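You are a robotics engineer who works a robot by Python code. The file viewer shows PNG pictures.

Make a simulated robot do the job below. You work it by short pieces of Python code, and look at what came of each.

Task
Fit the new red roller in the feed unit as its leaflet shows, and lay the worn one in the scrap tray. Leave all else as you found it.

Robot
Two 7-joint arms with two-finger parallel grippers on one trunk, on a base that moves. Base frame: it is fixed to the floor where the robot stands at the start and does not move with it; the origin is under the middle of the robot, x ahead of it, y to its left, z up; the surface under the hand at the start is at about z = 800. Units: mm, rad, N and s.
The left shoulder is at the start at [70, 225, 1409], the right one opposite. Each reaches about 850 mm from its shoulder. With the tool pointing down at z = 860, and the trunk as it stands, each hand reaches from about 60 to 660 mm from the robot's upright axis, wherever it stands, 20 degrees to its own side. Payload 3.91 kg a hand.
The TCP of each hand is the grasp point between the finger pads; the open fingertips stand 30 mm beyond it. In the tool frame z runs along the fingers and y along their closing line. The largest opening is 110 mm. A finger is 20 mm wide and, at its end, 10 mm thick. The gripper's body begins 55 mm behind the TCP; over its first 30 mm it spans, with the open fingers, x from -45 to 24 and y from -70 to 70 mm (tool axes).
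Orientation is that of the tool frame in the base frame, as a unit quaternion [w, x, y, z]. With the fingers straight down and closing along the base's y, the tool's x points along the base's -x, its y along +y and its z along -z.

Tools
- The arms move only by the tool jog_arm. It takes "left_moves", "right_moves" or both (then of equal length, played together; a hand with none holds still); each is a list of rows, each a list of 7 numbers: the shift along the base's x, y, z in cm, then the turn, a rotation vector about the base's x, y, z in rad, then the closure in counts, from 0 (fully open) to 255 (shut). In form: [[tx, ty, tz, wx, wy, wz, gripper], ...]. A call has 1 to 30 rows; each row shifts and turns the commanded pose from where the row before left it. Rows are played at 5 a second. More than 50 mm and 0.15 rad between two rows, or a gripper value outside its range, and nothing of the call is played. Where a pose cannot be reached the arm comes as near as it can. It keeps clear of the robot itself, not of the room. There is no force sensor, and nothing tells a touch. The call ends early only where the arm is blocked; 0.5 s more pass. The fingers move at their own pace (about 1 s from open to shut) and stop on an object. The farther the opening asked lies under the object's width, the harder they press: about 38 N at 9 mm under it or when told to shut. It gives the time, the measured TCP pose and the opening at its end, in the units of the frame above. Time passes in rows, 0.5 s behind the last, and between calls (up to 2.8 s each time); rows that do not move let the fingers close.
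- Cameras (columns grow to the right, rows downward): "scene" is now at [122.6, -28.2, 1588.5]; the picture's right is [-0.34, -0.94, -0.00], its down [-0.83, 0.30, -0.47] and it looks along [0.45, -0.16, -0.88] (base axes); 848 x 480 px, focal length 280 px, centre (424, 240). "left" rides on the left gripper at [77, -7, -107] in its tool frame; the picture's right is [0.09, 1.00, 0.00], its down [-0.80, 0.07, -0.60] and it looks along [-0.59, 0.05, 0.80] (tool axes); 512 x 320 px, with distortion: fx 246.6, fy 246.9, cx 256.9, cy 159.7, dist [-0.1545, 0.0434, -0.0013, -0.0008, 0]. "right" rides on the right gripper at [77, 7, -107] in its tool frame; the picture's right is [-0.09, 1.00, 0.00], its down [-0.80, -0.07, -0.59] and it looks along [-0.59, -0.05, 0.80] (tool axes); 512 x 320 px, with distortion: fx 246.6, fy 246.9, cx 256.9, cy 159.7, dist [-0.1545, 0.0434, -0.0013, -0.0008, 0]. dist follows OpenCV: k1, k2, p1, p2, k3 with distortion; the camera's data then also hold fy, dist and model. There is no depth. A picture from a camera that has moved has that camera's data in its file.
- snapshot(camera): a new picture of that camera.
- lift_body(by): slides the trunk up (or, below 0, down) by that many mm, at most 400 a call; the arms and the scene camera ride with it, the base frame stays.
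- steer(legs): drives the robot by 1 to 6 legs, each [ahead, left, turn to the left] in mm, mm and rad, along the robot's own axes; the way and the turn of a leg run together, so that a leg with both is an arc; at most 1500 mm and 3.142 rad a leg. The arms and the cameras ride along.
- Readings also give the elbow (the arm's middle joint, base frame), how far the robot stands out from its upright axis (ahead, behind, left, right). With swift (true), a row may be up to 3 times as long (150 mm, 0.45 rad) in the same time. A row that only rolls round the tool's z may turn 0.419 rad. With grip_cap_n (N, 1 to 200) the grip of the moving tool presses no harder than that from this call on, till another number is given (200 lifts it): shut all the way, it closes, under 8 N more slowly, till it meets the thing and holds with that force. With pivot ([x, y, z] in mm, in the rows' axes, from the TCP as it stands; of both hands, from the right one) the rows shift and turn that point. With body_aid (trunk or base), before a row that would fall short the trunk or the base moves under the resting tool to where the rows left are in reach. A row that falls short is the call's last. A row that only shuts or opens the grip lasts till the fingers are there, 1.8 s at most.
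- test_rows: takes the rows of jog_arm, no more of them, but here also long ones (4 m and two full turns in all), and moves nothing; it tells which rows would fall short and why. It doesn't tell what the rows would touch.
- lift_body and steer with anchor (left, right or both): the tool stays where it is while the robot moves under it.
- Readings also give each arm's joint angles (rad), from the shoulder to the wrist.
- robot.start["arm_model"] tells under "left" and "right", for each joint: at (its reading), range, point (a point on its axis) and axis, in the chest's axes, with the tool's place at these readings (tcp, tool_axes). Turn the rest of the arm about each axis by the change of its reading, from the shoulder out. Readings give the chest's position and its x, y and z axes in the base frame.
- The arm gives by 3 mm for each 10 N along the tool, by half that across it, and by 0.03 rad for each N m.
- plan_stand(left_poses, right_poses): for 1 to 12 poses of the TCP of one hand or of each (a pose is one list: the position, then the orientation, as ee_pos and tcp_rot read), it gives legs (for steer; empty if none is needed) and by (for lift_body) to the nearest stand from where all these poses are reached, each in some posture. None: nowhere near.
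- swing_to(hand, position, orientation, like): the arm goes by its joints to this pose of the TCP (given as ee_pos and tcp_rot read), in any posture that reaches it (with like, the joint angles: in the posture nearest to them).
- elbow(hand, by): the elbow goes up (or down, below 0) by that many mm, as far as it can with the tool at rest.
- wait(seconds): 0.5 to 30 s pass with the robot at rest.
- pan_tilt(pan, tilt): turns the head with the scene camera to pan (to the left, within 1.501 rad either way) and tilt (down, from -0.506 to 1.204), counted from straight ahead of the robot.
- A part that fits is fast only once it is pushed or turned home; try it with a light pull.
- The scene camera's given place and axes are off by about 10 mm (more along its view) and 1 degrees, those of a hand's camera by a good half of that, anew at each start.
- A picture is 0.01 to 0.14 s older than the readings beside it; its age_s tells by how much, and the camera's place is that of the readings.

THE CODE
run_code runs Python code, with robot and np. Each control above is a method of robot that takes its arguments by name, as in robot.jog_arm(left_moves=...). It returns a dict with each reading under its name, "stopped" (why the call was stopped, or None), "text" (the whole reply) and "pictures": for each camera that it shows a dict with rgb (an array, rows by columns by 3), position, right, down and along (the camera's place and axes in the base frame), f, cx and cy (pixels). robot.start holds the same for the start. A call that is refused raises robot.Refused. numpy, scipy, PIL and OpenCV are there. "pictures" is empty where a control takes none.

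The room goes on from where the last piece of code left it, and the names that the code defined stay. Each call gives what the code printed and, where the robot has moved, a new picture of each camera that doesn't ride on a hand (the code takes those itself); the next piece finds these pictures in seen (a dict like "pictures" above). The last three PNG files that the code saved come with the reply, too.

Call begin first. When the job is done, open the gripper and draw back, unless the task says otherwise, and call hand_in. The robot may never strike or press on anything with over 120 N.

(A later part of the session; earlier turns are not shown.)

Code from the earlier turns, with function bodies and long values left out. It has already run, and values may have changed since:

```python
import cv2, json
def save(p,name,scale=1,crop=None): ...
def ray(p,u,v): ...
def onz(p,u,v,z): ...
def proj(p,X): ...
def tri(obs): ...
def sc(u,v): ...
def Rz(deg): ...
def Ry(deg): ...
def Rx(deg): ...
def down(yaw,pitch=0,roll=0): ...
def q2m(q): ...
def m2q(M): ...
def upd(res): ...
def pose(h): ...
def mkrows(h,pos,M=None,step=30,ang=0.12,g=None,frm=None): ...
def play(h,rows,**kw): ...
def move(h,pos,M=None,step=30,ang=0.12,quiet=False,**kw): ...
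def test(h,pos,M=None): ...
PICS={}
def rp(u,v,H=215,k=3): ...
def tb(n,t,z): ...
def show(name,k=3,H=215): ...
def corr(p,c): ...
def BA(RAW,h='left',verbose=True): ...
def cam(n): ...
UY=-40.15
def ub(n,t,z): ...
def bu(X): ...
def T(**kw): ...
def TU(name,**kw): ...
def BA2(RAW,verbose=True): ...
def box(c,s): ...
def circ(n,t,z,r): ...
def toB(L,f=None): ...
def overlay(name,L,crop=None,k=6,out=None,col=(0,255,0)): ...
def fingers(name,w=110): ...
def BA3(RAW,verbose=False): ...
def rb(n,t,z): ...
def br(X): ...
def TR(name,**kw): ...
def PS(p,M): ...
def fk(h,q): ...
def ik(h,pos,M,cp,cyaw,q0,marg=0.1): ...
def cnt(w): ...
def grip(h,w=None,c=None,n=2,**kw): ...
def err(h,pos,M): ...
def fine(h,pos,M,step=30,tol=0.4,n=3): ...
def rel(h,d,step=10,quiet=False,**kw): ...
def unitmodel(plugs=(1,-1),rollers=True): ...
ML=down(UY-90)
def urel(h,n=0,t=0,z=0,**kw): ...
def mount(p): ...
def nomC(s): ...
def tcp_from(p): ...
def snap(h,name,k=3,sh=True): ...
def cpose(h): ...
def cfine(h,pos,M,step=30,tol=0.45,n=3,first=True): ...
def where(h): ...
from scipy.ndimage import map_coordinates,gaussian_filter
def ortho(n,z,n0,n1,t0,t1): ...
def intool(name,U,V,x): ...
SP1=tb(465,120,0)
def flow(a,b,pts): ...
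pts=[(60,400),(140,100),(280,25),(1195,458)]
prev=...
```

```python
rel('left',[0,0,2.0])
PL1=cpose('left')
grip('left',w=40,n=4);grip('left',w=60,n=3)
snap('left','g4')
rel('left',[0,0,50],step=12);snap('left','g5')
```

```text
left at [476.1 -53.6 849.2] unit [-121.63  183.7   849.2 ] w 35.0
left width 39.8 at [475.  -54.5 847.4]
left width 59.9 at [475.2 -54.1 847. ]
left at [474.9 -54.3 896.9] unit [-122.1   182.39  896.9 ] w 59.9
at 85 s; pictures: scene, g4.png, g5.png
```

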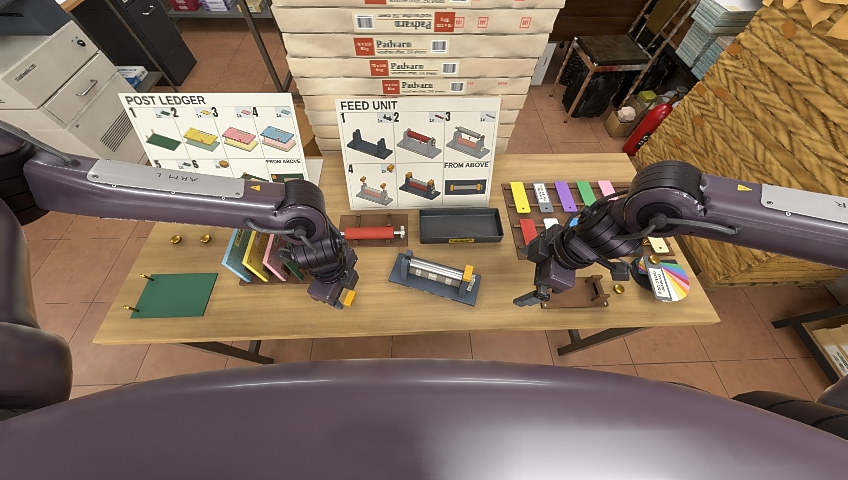

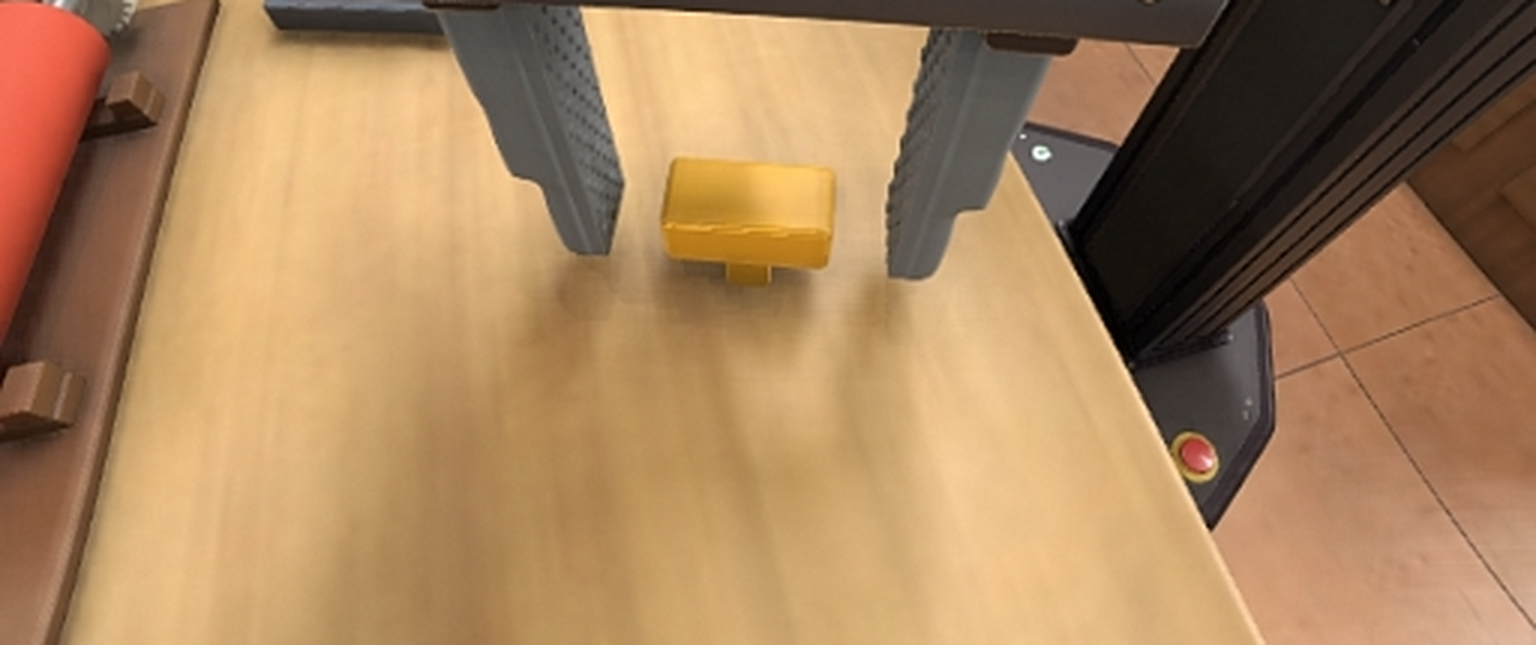

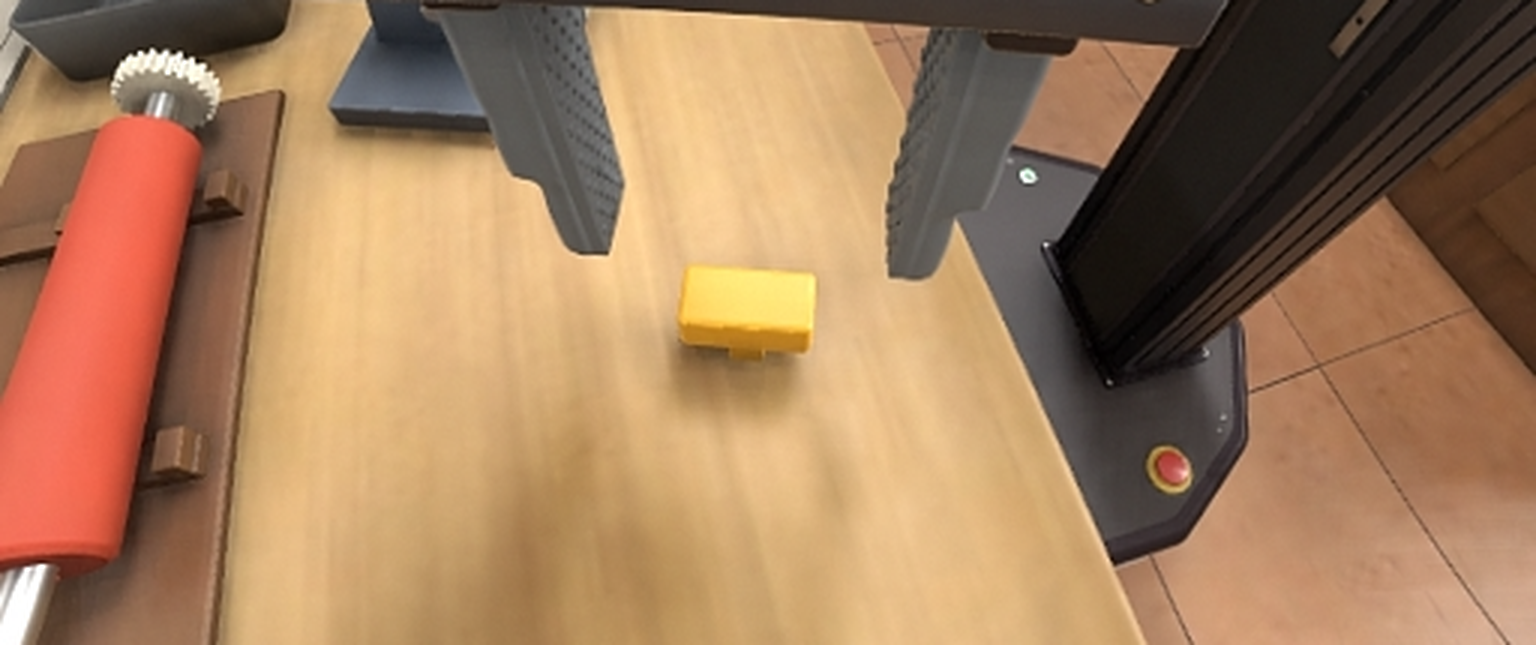

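```python
move('right',ub(0,-270,1000),down(UY+90,20))
rel('left',[0,0,80],step=30)
test('left',ub(0,-74,977),ML)
move('left',ub(0,-74,977),ML)
cfine('left',ub(0,-74,945),ML,step=15,tol=0.9,n=2)
snap('left','h0')
overlay('h0',unitmodel((-1,)),(480,0,1020,560),out='o1.png')
```

```text
right at [ 275.1 -479.2  999.6] err [-1.43 -0.39 -0.4 ] rot err deg [ 0.46 -0.23  0.02] w 110.2
left at [475.9 -54.1 977.8] unit [-121.46  183.18  977.8 ] w 59.9
every row is in reach
left at [ 401.9 -328.1  975.9] err [-1.01  0.9  -1.1 ] rot err deg [-0.1  -0.05 -0.05] w 59.9
left cam-pose unit [  0.72 -74.04 945.39] err [ 0.53 -0.49  0.39] rot [-0.01 -0.15 -0.08] w 59.9 it 1
at 92 s; pictures: scene, h0.png, o1.png
```

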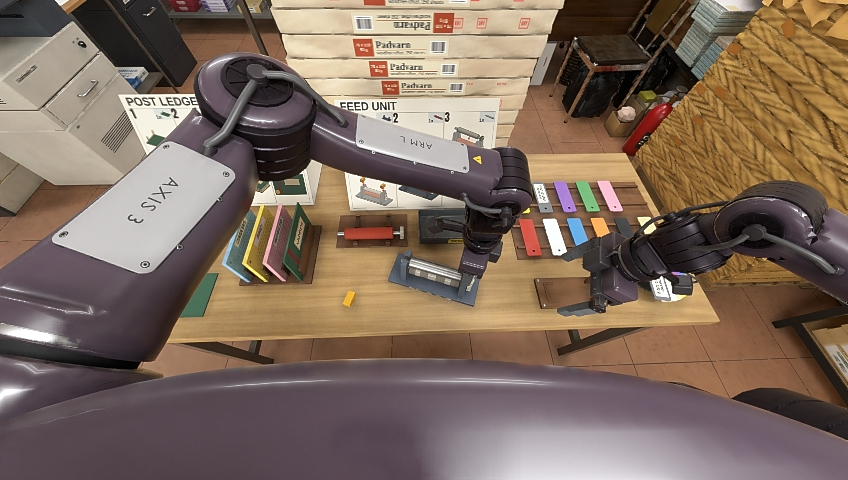

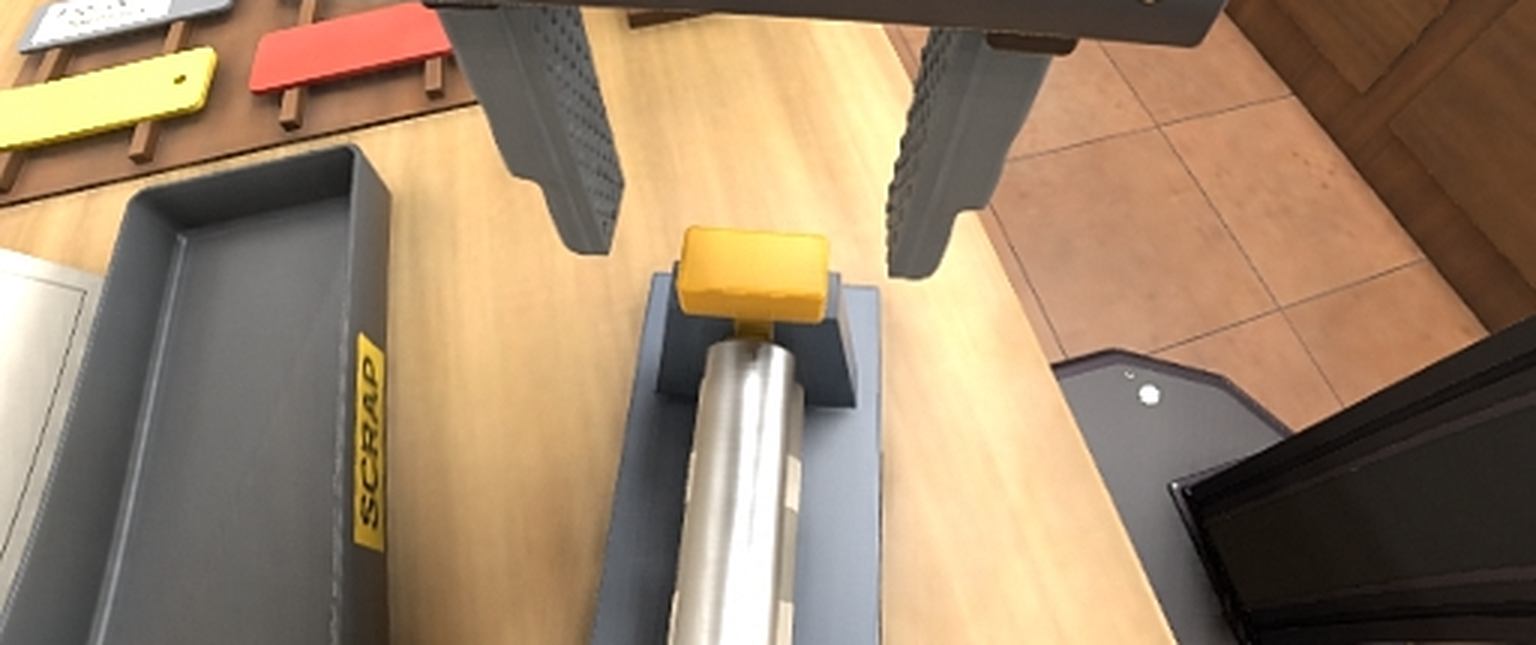

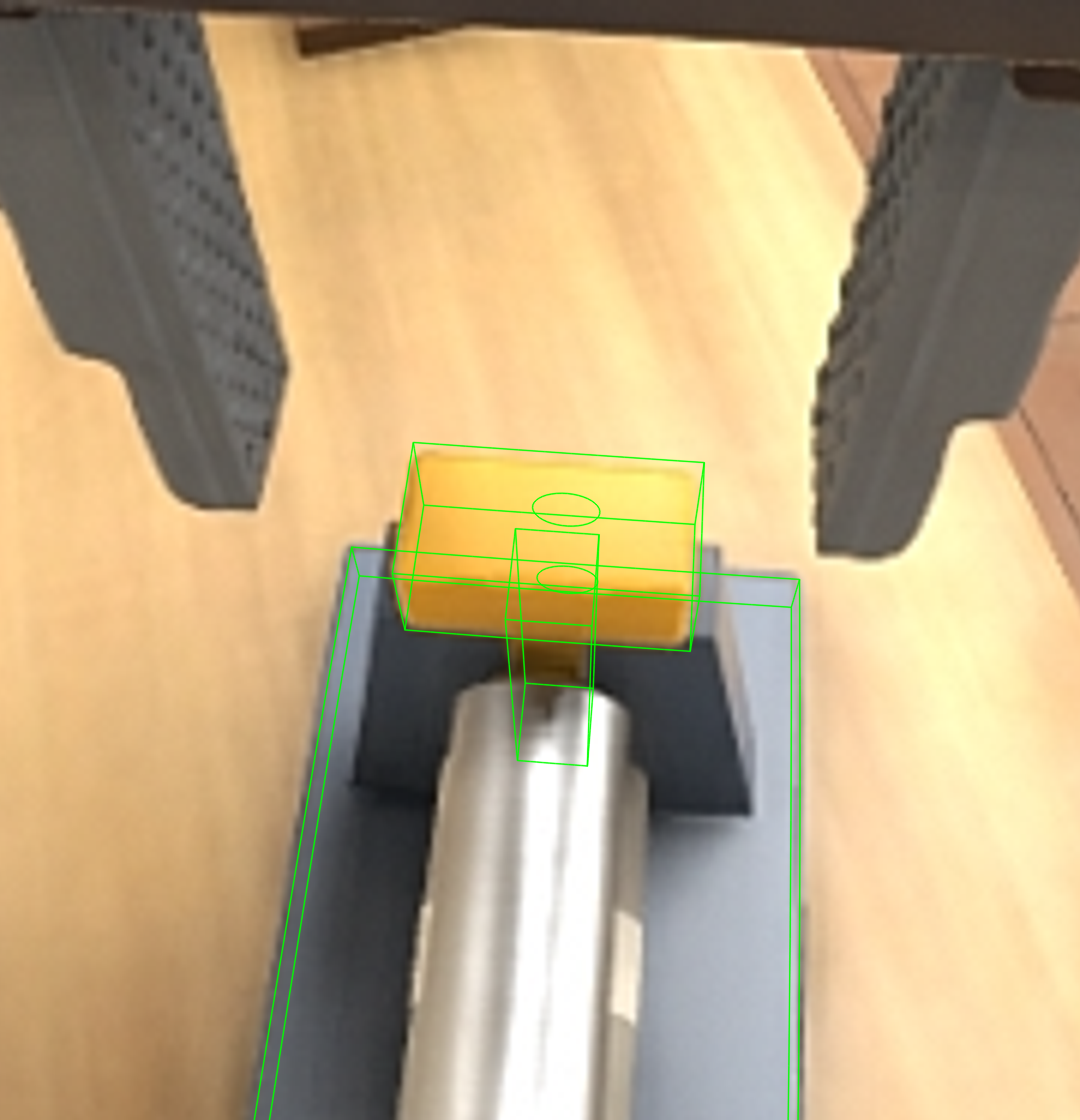

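```python
urel('left',0,0,-26,step=10);upd(robot.wait(seconds=0.5));where('left');snap('left','h1')
```

```text
left at [ 402.2 -330.9  919.3] unit [  0.68 -75.91 919.3 ] w 59.9
left cam-pose [ 403.4  -329.68  918.22] unit [  0.82 -74.21 918.22] tilt(unit axes) [ 0.07 -0.16 -0.06] w 59.9
at 93 s; pictures: scene, h1.png
```

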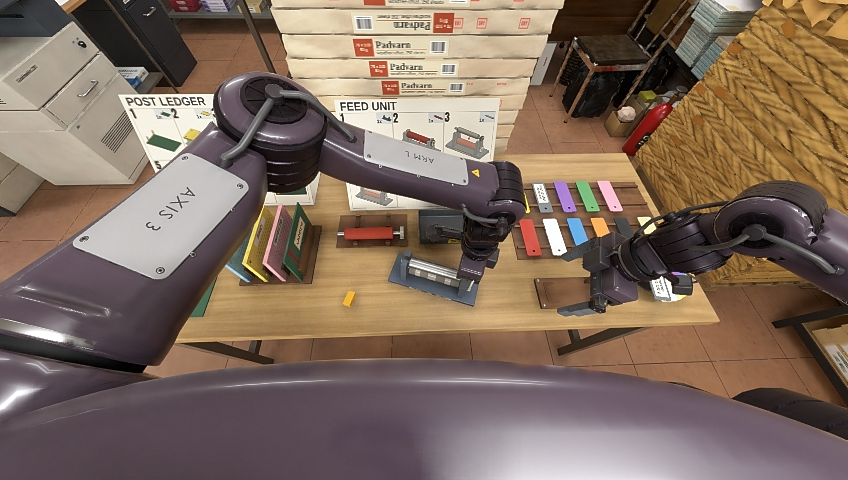

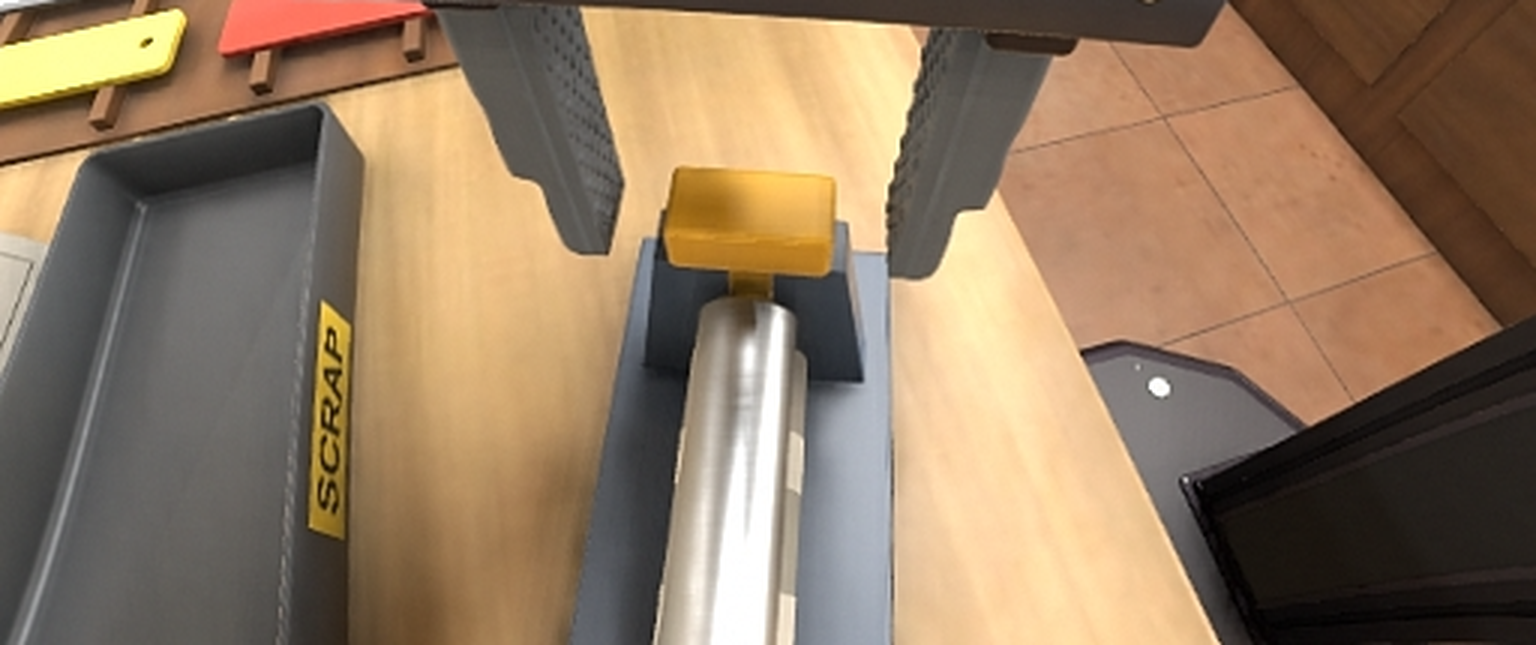

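```python
grip('left',c=cnt(24),n=6);where('left');snap('left','h2')
urel('left',0,0,6,step=1.5);upd(robot.wait(seconds=0.5));where('left');snap('left','h3',sh=False)
print(flow('h2','h3',[(150,42),(860,378),(646,362),(750,240)]).ravel())
urel('left',0,0,12,step=3);upd(robot.wait(seconds=0.5));where('left');snap('left','h4')
urel('left',0,0,30,step=10);upd(robot.wait(seconds=0.5));where('left');snap('left','h5')
```

```text
left width 34.7 at [ 402.  -330.8  919.8]
left cam-pose [ 402.19 -329.93  921.08] unit [  0.05 -75.18 921.08] tilt(unit axes) [-0.12 -0.12 -0.17] w 34.7
left at [ 401.4 -329.9  925. ] unit [ -0.57 -75.66 925.  ] w 34.7
left cam-pose [ 402.69 -330.1   924.47] unit [  0.55 -74.99 924.47] tilt(unit axes) [-0.27 -0.03 -0.06] w 34.7
[ 7.39  8.41 -1.41  5.55  2.95  6.29  1.01  0.61]
left at [ 402.7 -329.9  937.5] unit [  0.42 -74.82 937.5 ] w 34.7
left cam-pose [ 404.22 -330.17  937.04] unit [  1.76 -74.04 937.04] tilt(unit axes) [-0.17 -0.13 -0.1 ] w 34.7
left at [ 402.2 -331.1  967.7] unit [  0.81 -76.06 967.7 ] w 34.7
left cam-pose [ 404.05 -330.34  967.1 ] unit [  1.74 -74.29 967.1 ] tilt(unit axes) [-0.14 -0.07 -0.11] w 34.7
at 100 s; pictures: scene, h2.png, h4.png, h5.png
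```

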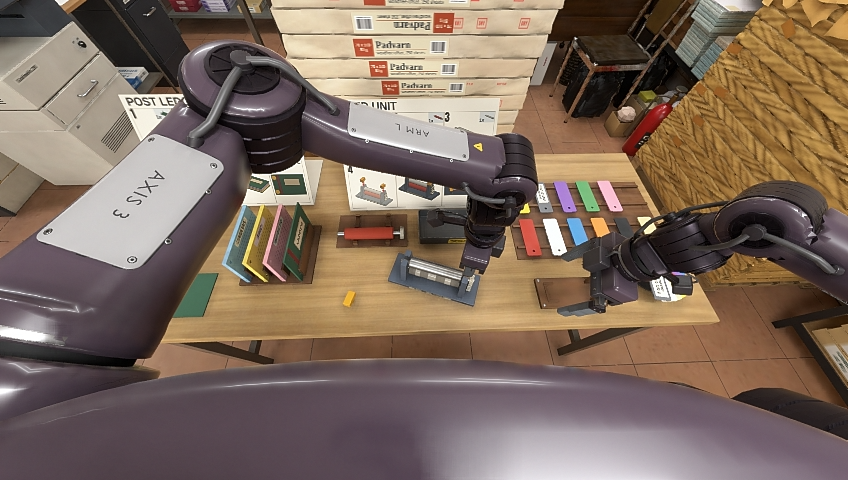

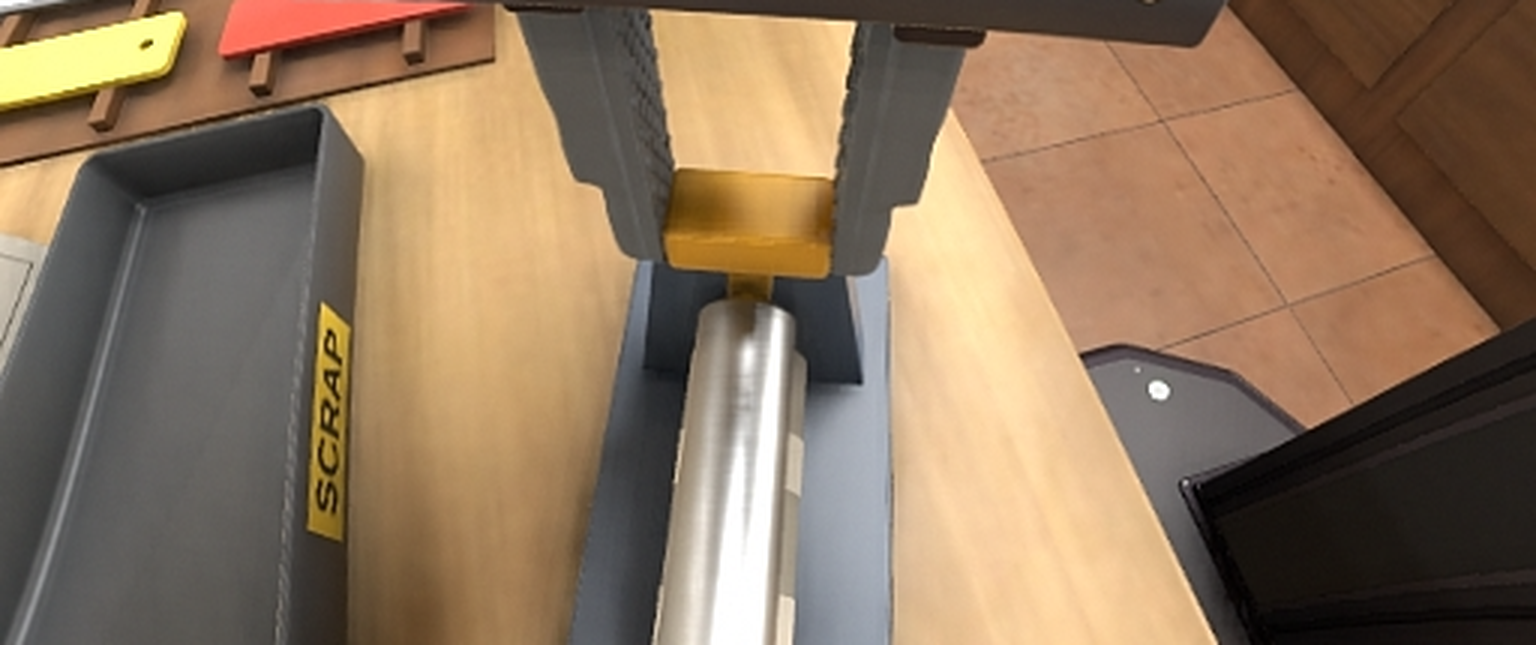

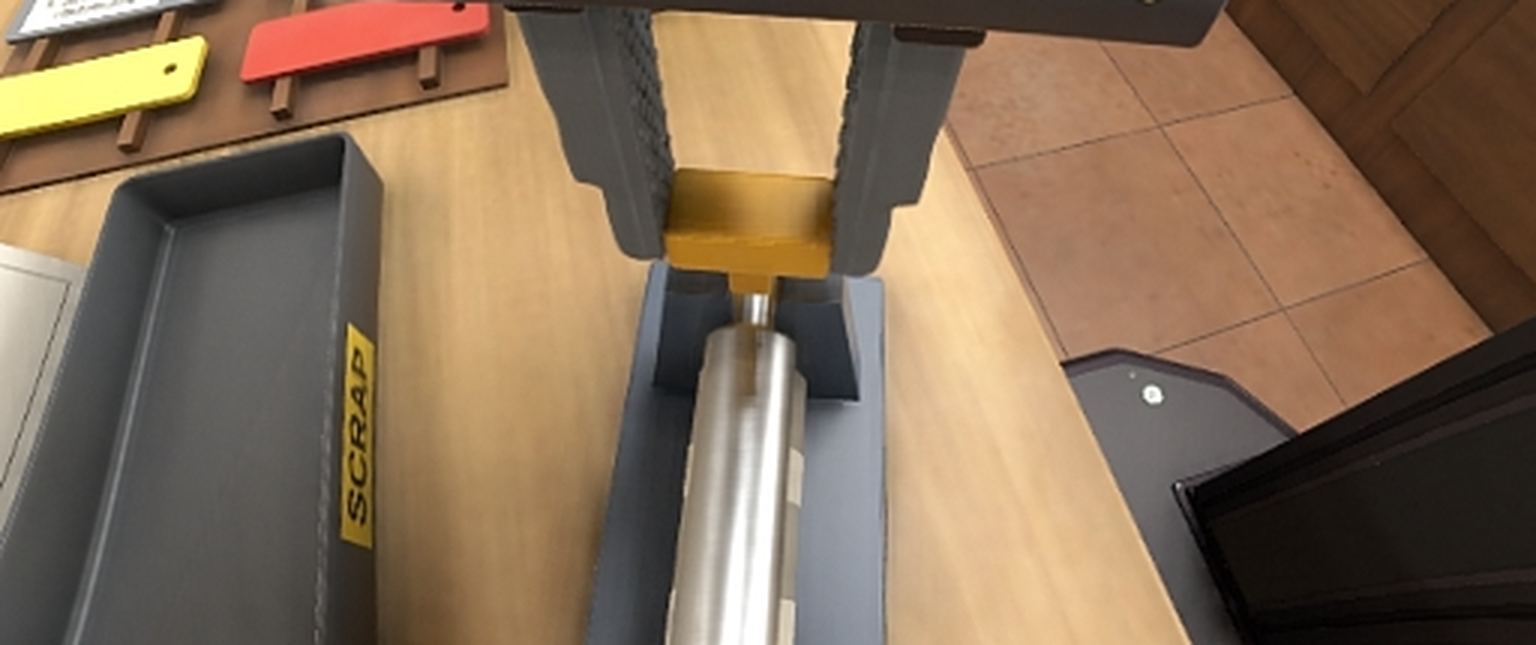

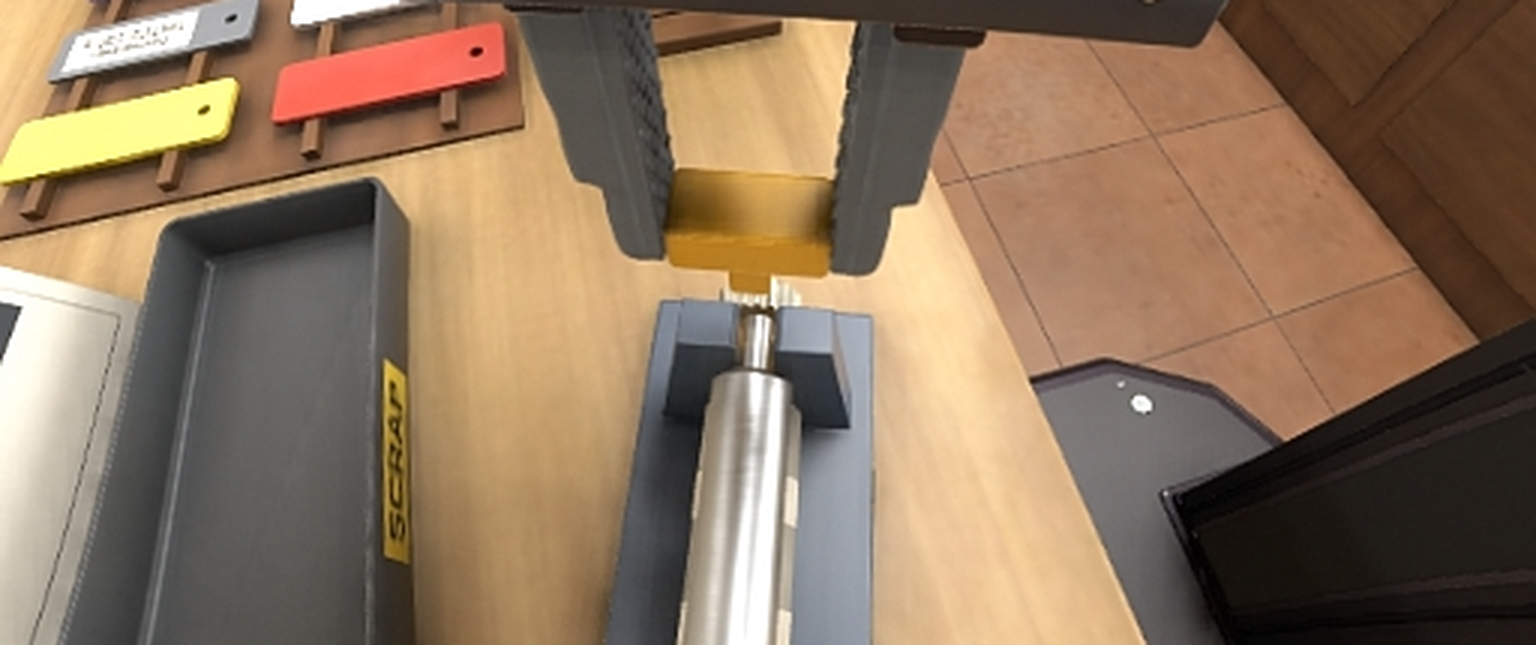

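```python
SP2=ub(-115,105,0);print(Rz(21)@SP2)
move('left',SP2+[0,0,970],ML)
move('left',SP2+[0,0,870],ML)
cfine('left',SP2+[0,0,854],ML,step=6,tol=1,n=2)
upd(robot.wait(seconds=0.5));snap('left','i0')
pts=[(60,400),(280,300),(450,300),(1195,458)]
```

```text
[444.13  44.06   0.  ]
left at [ 430.7 -117.1  968.2] err [ 0.27  0.93 -1.8 ] rot err deg [-0.15  0.06 -0.16] w 34.7
left at [ 430.7 -119.2  872.2] err [ 0.27 -1.17  2.2 ] rot err deg [-0.1  -0.05  0.46] w 34.7
left cam-pose unit [-114.22  102.92  854.14] err [-0.75 -2.09  0.14] rot [ 0.54 -0.09 -0.13] w 34.7 it 2
at 107 s; pictures: scene, i0.png
```

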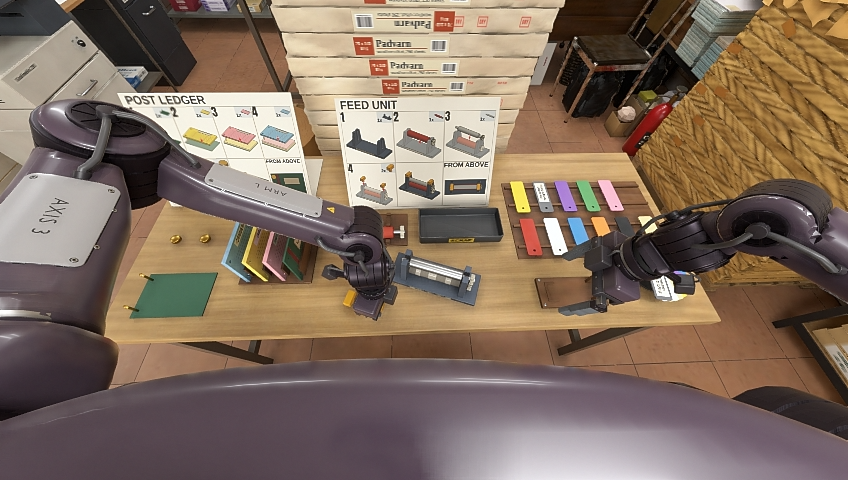

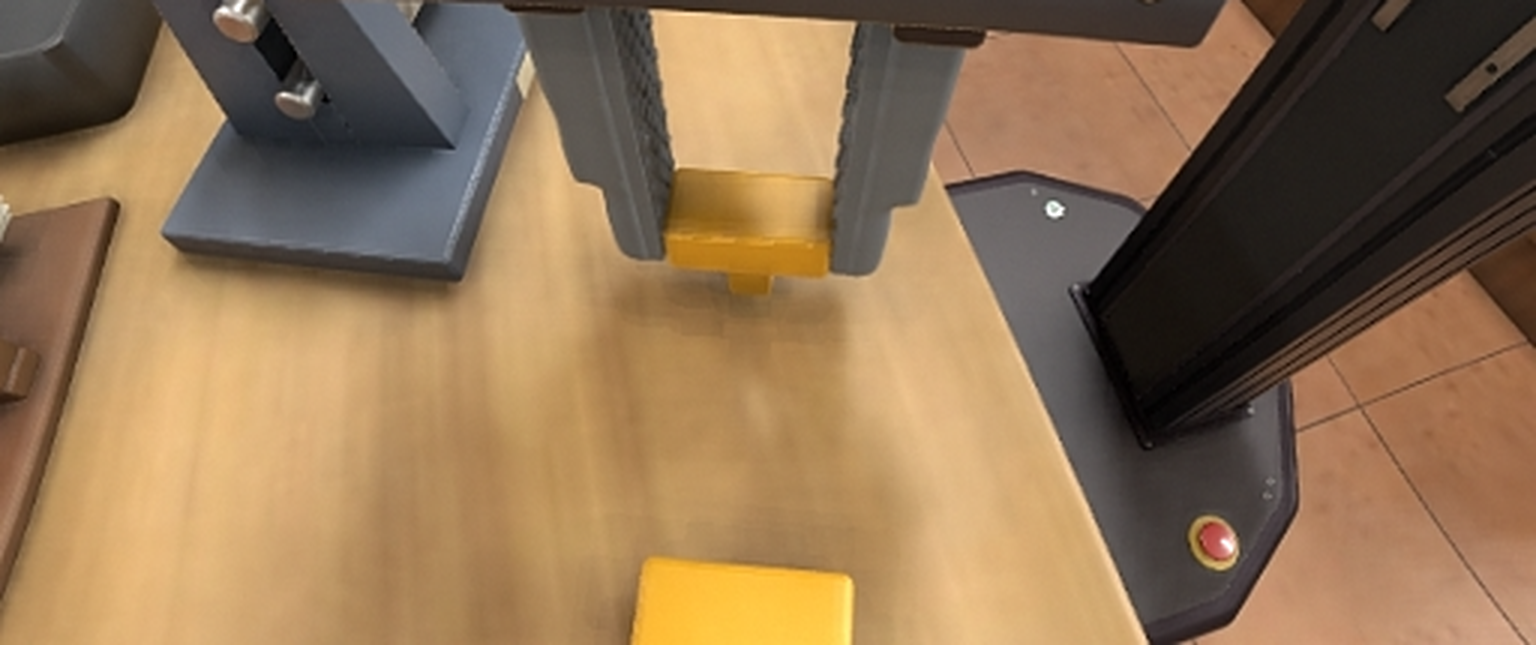

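```python
def touchdown(h,pts,step=1.5,maxn=6,thr=0.35):
    snap(h,'t0',sh=False);ref=None
    for i in range(maxn):
        rel(h,[0,0,-step],quiet=True);upd(robot.wait(seconds=0.5));p=snap(h,'t1',sh=False)
        f=flow('t0','t1',pts);m=np.linalg.norm(f,axis=1).mean()
        print(round(p['tcp'][0][2],1),pose(h)[0][2],f.ravel(),round(m,2))
        PICS['t0']=PICS['t1']
        if m<thr*step*2.5: return True
    return False
print(touchdown('left',[(240,20),(298,100),(170,238),(112,205),(452,270)]))
```

```text
851.5 851.7 [-3.66 -5.99 -4.2  -3.95 -4.23 -3.33 -4.04 -3.24 -2.78 -2.98] 5.48
850.9 851.3 [-4.48 -4.75 -2.72 -5.2  -3.91 -3.1  -3.87 -2.85 -2.39 -3.4 ] 5.27
850.4 849.2 [-1.43 -1.97 -1.03 -1.02 -1.31 -0.97 -1.21 -1.44 -0.95 -1.49] 1.83
850.1 849.2 [-0.14  0.12 -0.24  0.12 -0.38  0.13 -0.19  0.46  0.07  0.12] 0.3
True
at 111 s; pictures: scene
```

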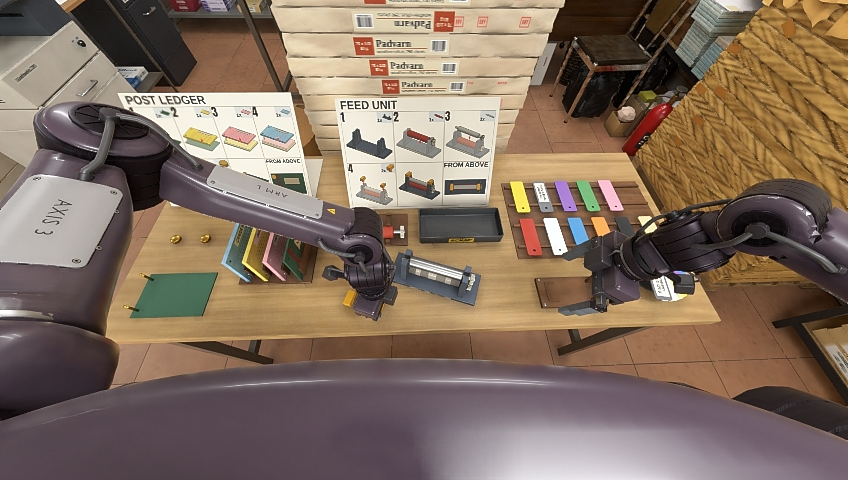

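```python
rel('left',[0,0,1.8])
PL2=cpose('left')
grip('left',w=40,n=4);grip('left',w=56,n=3)
snap('left','i1',sh=False)
rel('left',[0,0,40],step=12);rel('left',[0,0,70],step=30);snap('left','i2')
move('left',ub(0,8,960),ML)
move('right',ub(0,-175,960),down(UY+90,25))
cfine('left',ub(0.3,8,925),ML,step=15,tol=0.9,n=2)
upd(robot.wait(seconds=0.5));snap('left','j0');snap('right','j0r')
```

```text
left at [ 429.3 -117.8  849.3] unit [-116.01  104.45  849.3 ] w 34.7
left width 40.0 at [ 429.3 -117.6  848.8]
left width 56.0 at [ 429.3 -117.3  848.8]
left at [ 428.2 -117.7  888.8] unit [-116.91  103.81  888.8 ] w 56.0
left at [ 429.  -117.7  958.8] unit [-116.3   104.33  958.8 ] w 56.0
left at [ 456.3 -267.2  959. ] err [ 0.52 -0.88 -1.  ] rot err deg [ 0.16  0.2  -0.05] w 56.0
right at [ 337.3 -406.2  960.8] err [-0.49 -0.    0.8 ] rot err deg [0.06 0.05 0.09] w 110.2
left cam-pose unit [ -0.04   7.32 924.87] err [-0.69 -0.3  -0.13] rot [-0.05 -0.23 -0.14] w 56.0 it 2
at 122 s; pictures: scene, i2.png, j0.png, j0r.png
```

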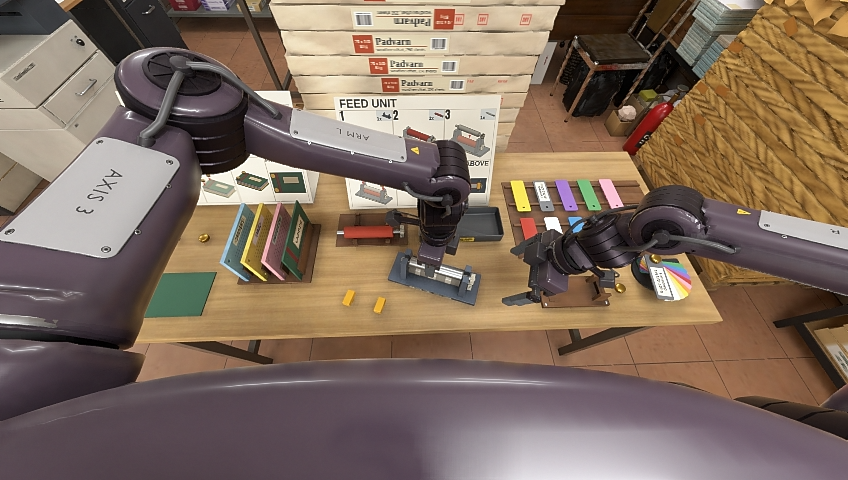

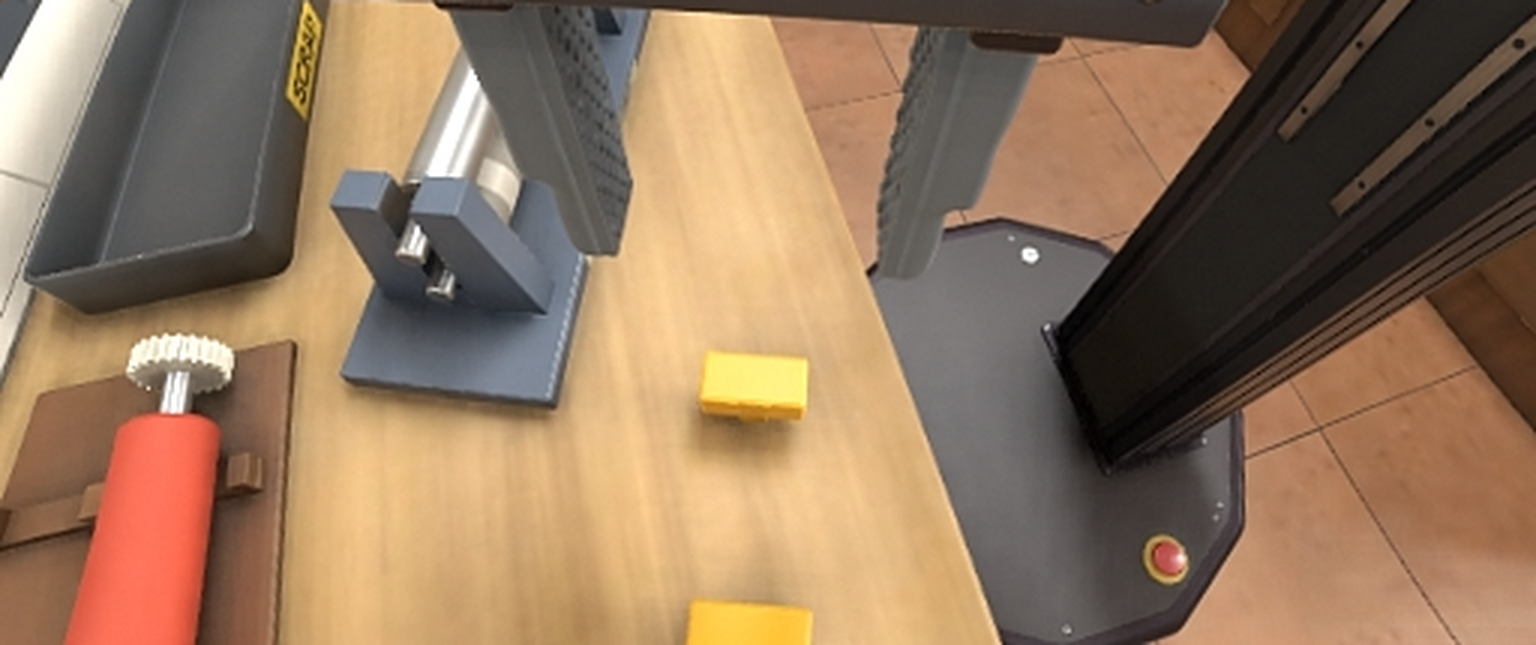

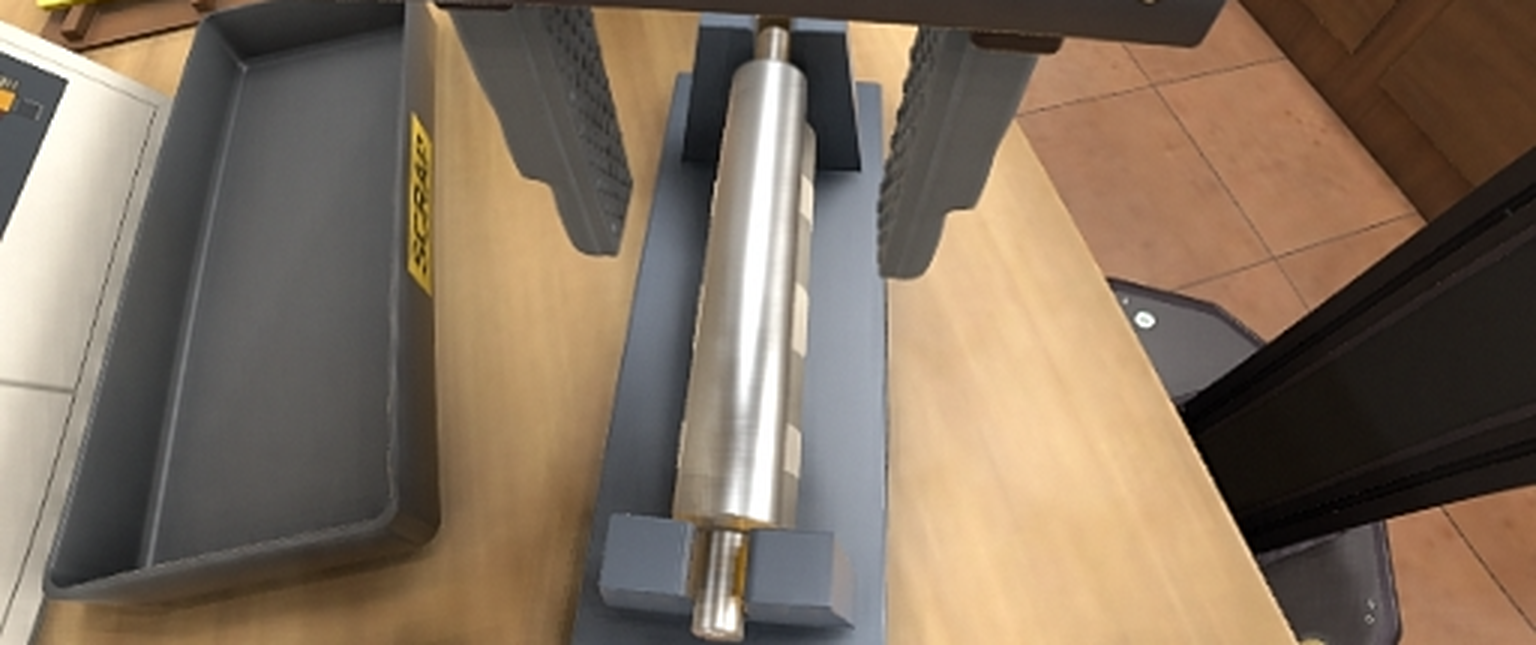

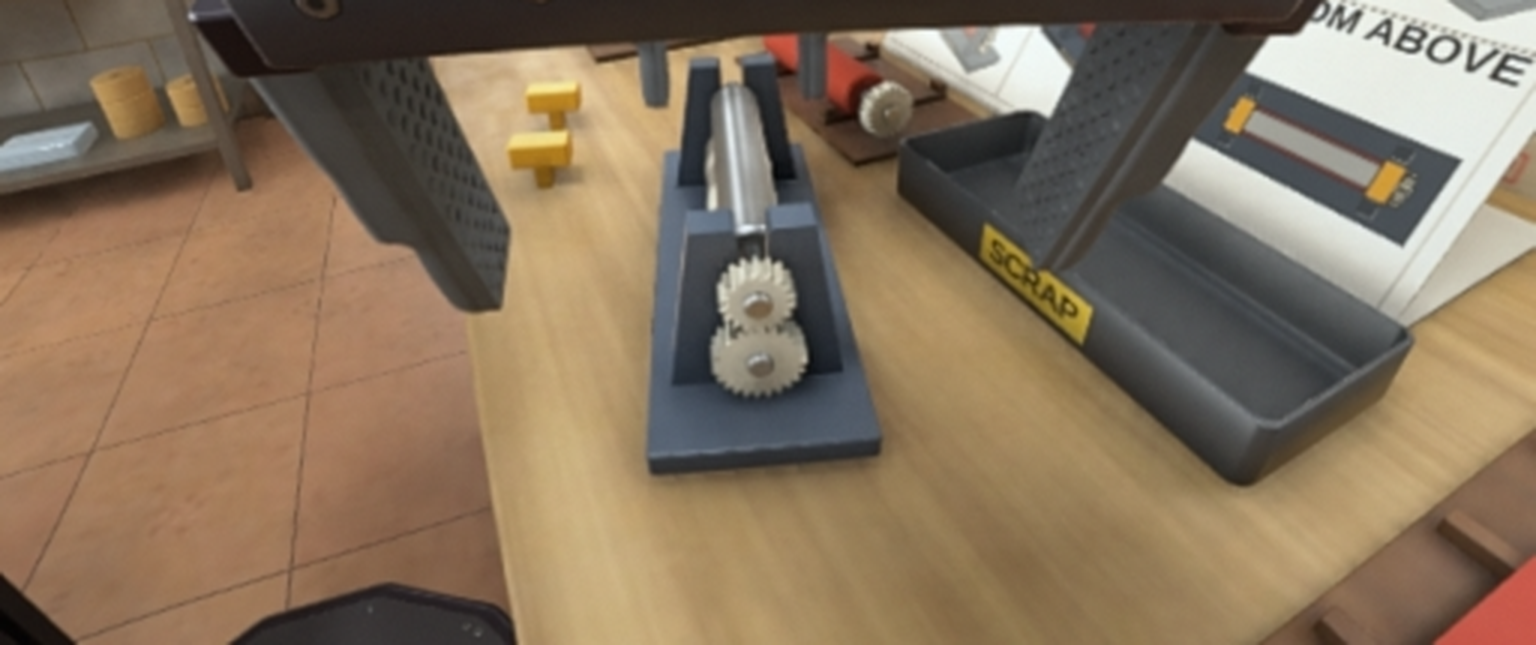

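```python
def toolL(name,L):
    p0,M=PICS[name]['tcp'];return [p0+np.array(l)@M.T for l in L]
def rollerT(zc,r,xc,ra=5):
    # roller in tool frame: axis along x, centre at xc
    L=[]
    for y in(-r,r): L.append(np.linspace([xc-65,y,zc],[xc+65,y,zc],20))
    for y in(-ra,ra): L+=[np.linspace([xc+65,y,zc],[xc+86.5,y,zc],5),np.linspace([xc-65,y,zc],[xc-98,y,zc],5)]
    a=np.linspace(np.pi,2*np.pi,30)
    for x in(-65,65): L.append(np.stack([xc+x+0*a,r*np.cos(a),zc+r*np.sin(a)],1))
    return L
urel('left',0,0,-40,step=10);upd(robot.wait(seconds=0.5));where('left');snap('left','j1',sh=False)
z=PICS['j1']['tcp'][0][2]
overlay('j1',toolL('j1',rollerT(z-865.5,12,-8)),(480,0,1020,645),out='o1.png')
snap('right','j1r')
```

```text
left at [ 454.6 -265.8  885. ] unit [ -1.24   7.64 885.  ] w 56.0
left cam-pose [ 455.85 -266.7   885.75] unit [  0.3    7.76 885.75] tilt(unit axes) [ 0.13 -0.16 -0.07] w 56.0
at 123 s; pictures: scene, o1.png, j1r.png
```

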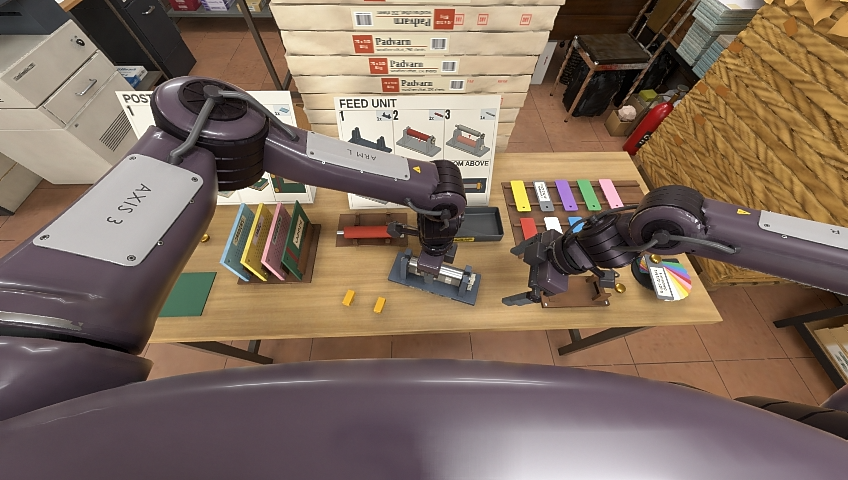

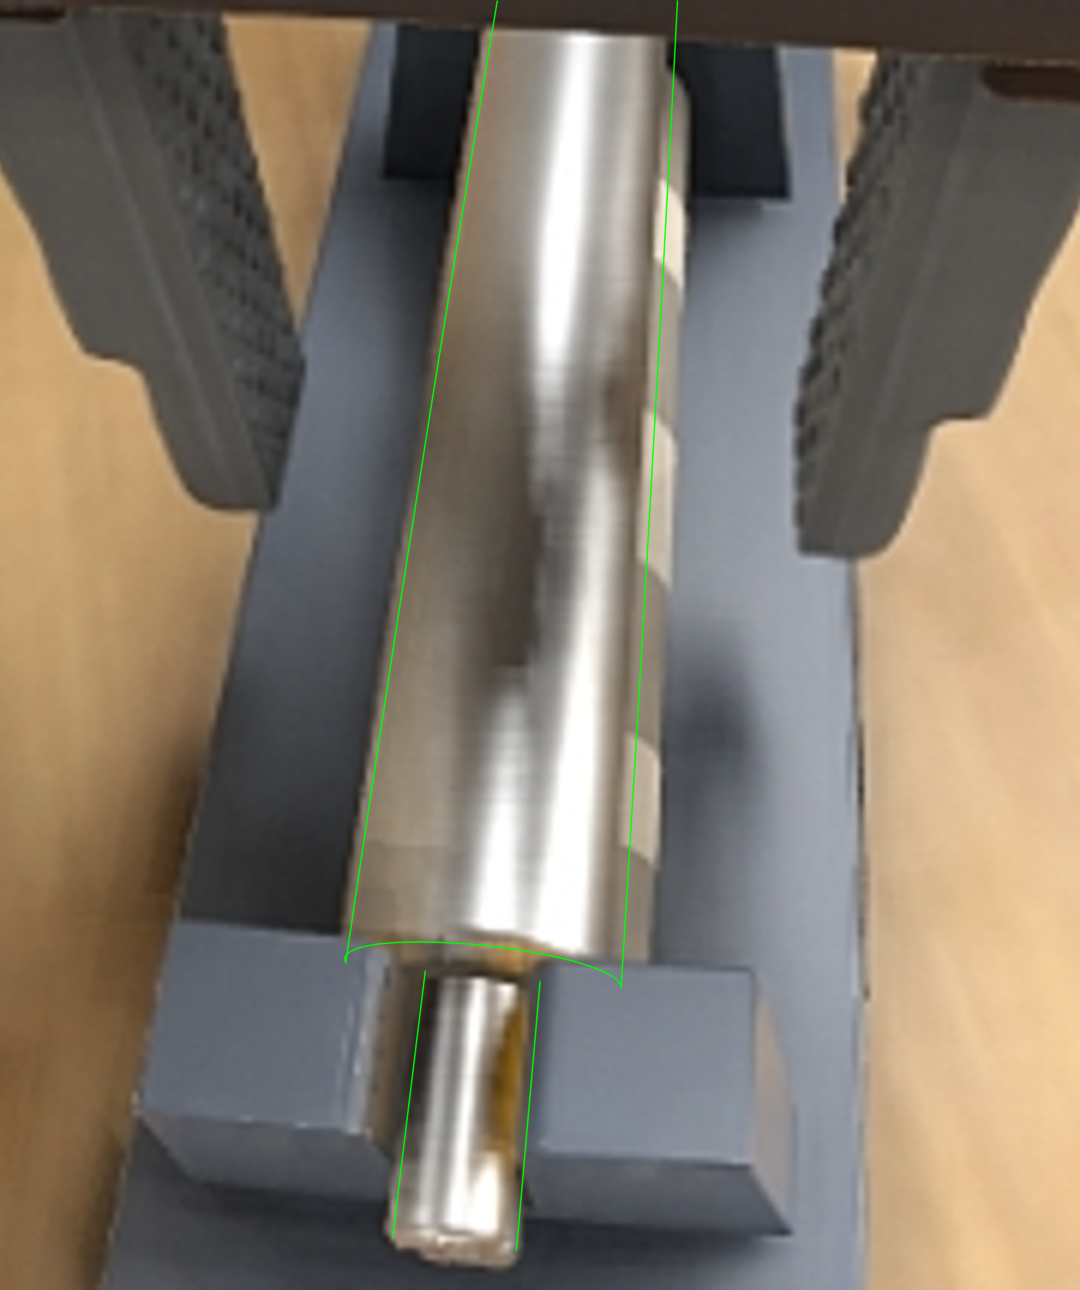

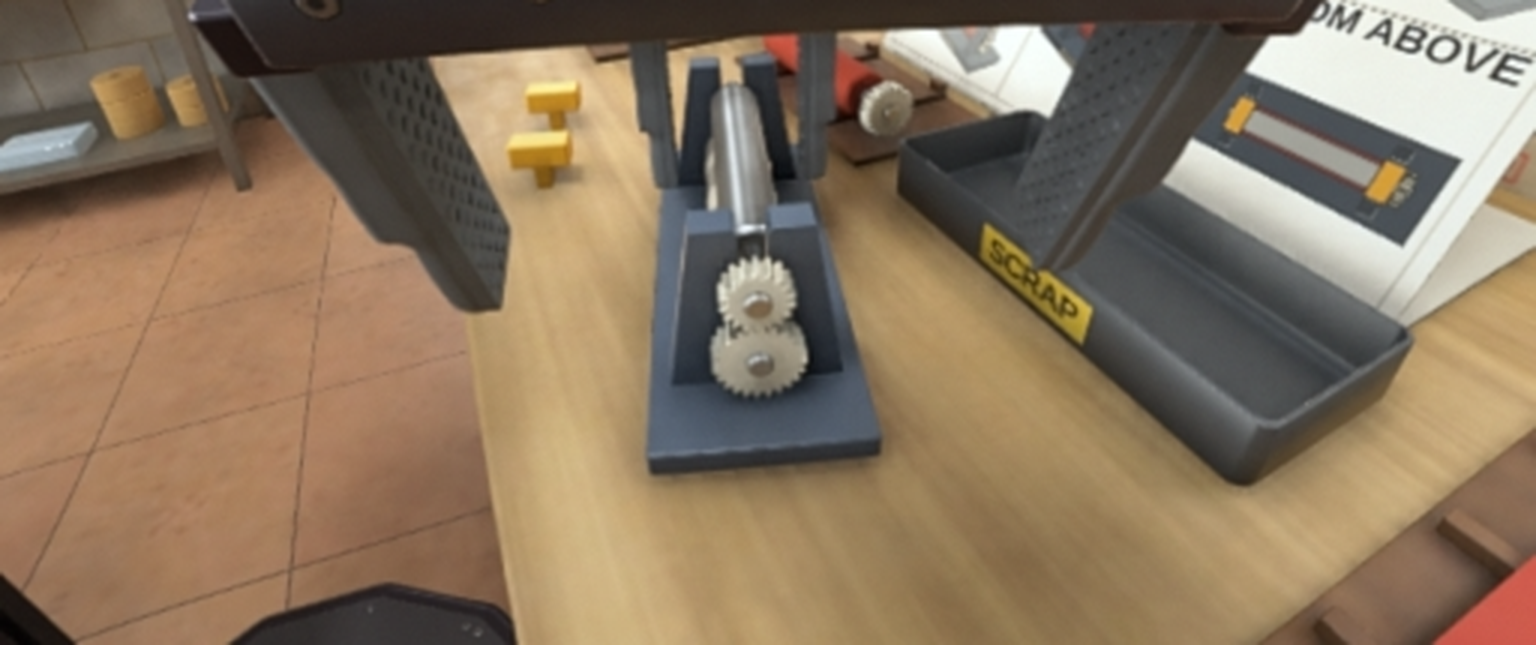

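```python
urel('left',0.5,0,-0.5)
grip('left',c=255,n=6);where('left');snap('left','j2',sh=False);snap('right','j2r',sh=False)
urel('left',0,0,10,step=2);upd(robot.wait(seconds=0.5));where('left');snap('left','j3');snap('right','j3r')
```

```text
left at [ 454.4 -265.7  885.1] unit [ -1.46   7.58 885.1 ] w 56.0
left width 22.9 at [ 454.5 -266.7  883.8]
left cam-pose [ 456.26 -266.51  885.03] unit [  0.49   8.16 885.03] tilt(unit axes) [ 0.21 -0.11 -0.09] w 22.9
left at [ 453.9 -267.3  894.1] unit [ -0.81   6.04 894.1 ] w 22.9
left cam-pose [ 456.35 -267.56  894.38] unit [  1.23   7.42 894.38] tilt(unit axes) [ 0.38  0.07 -0.05] w 22.9
at 128 s; pictures: scene, j3.png, j3r.png
```

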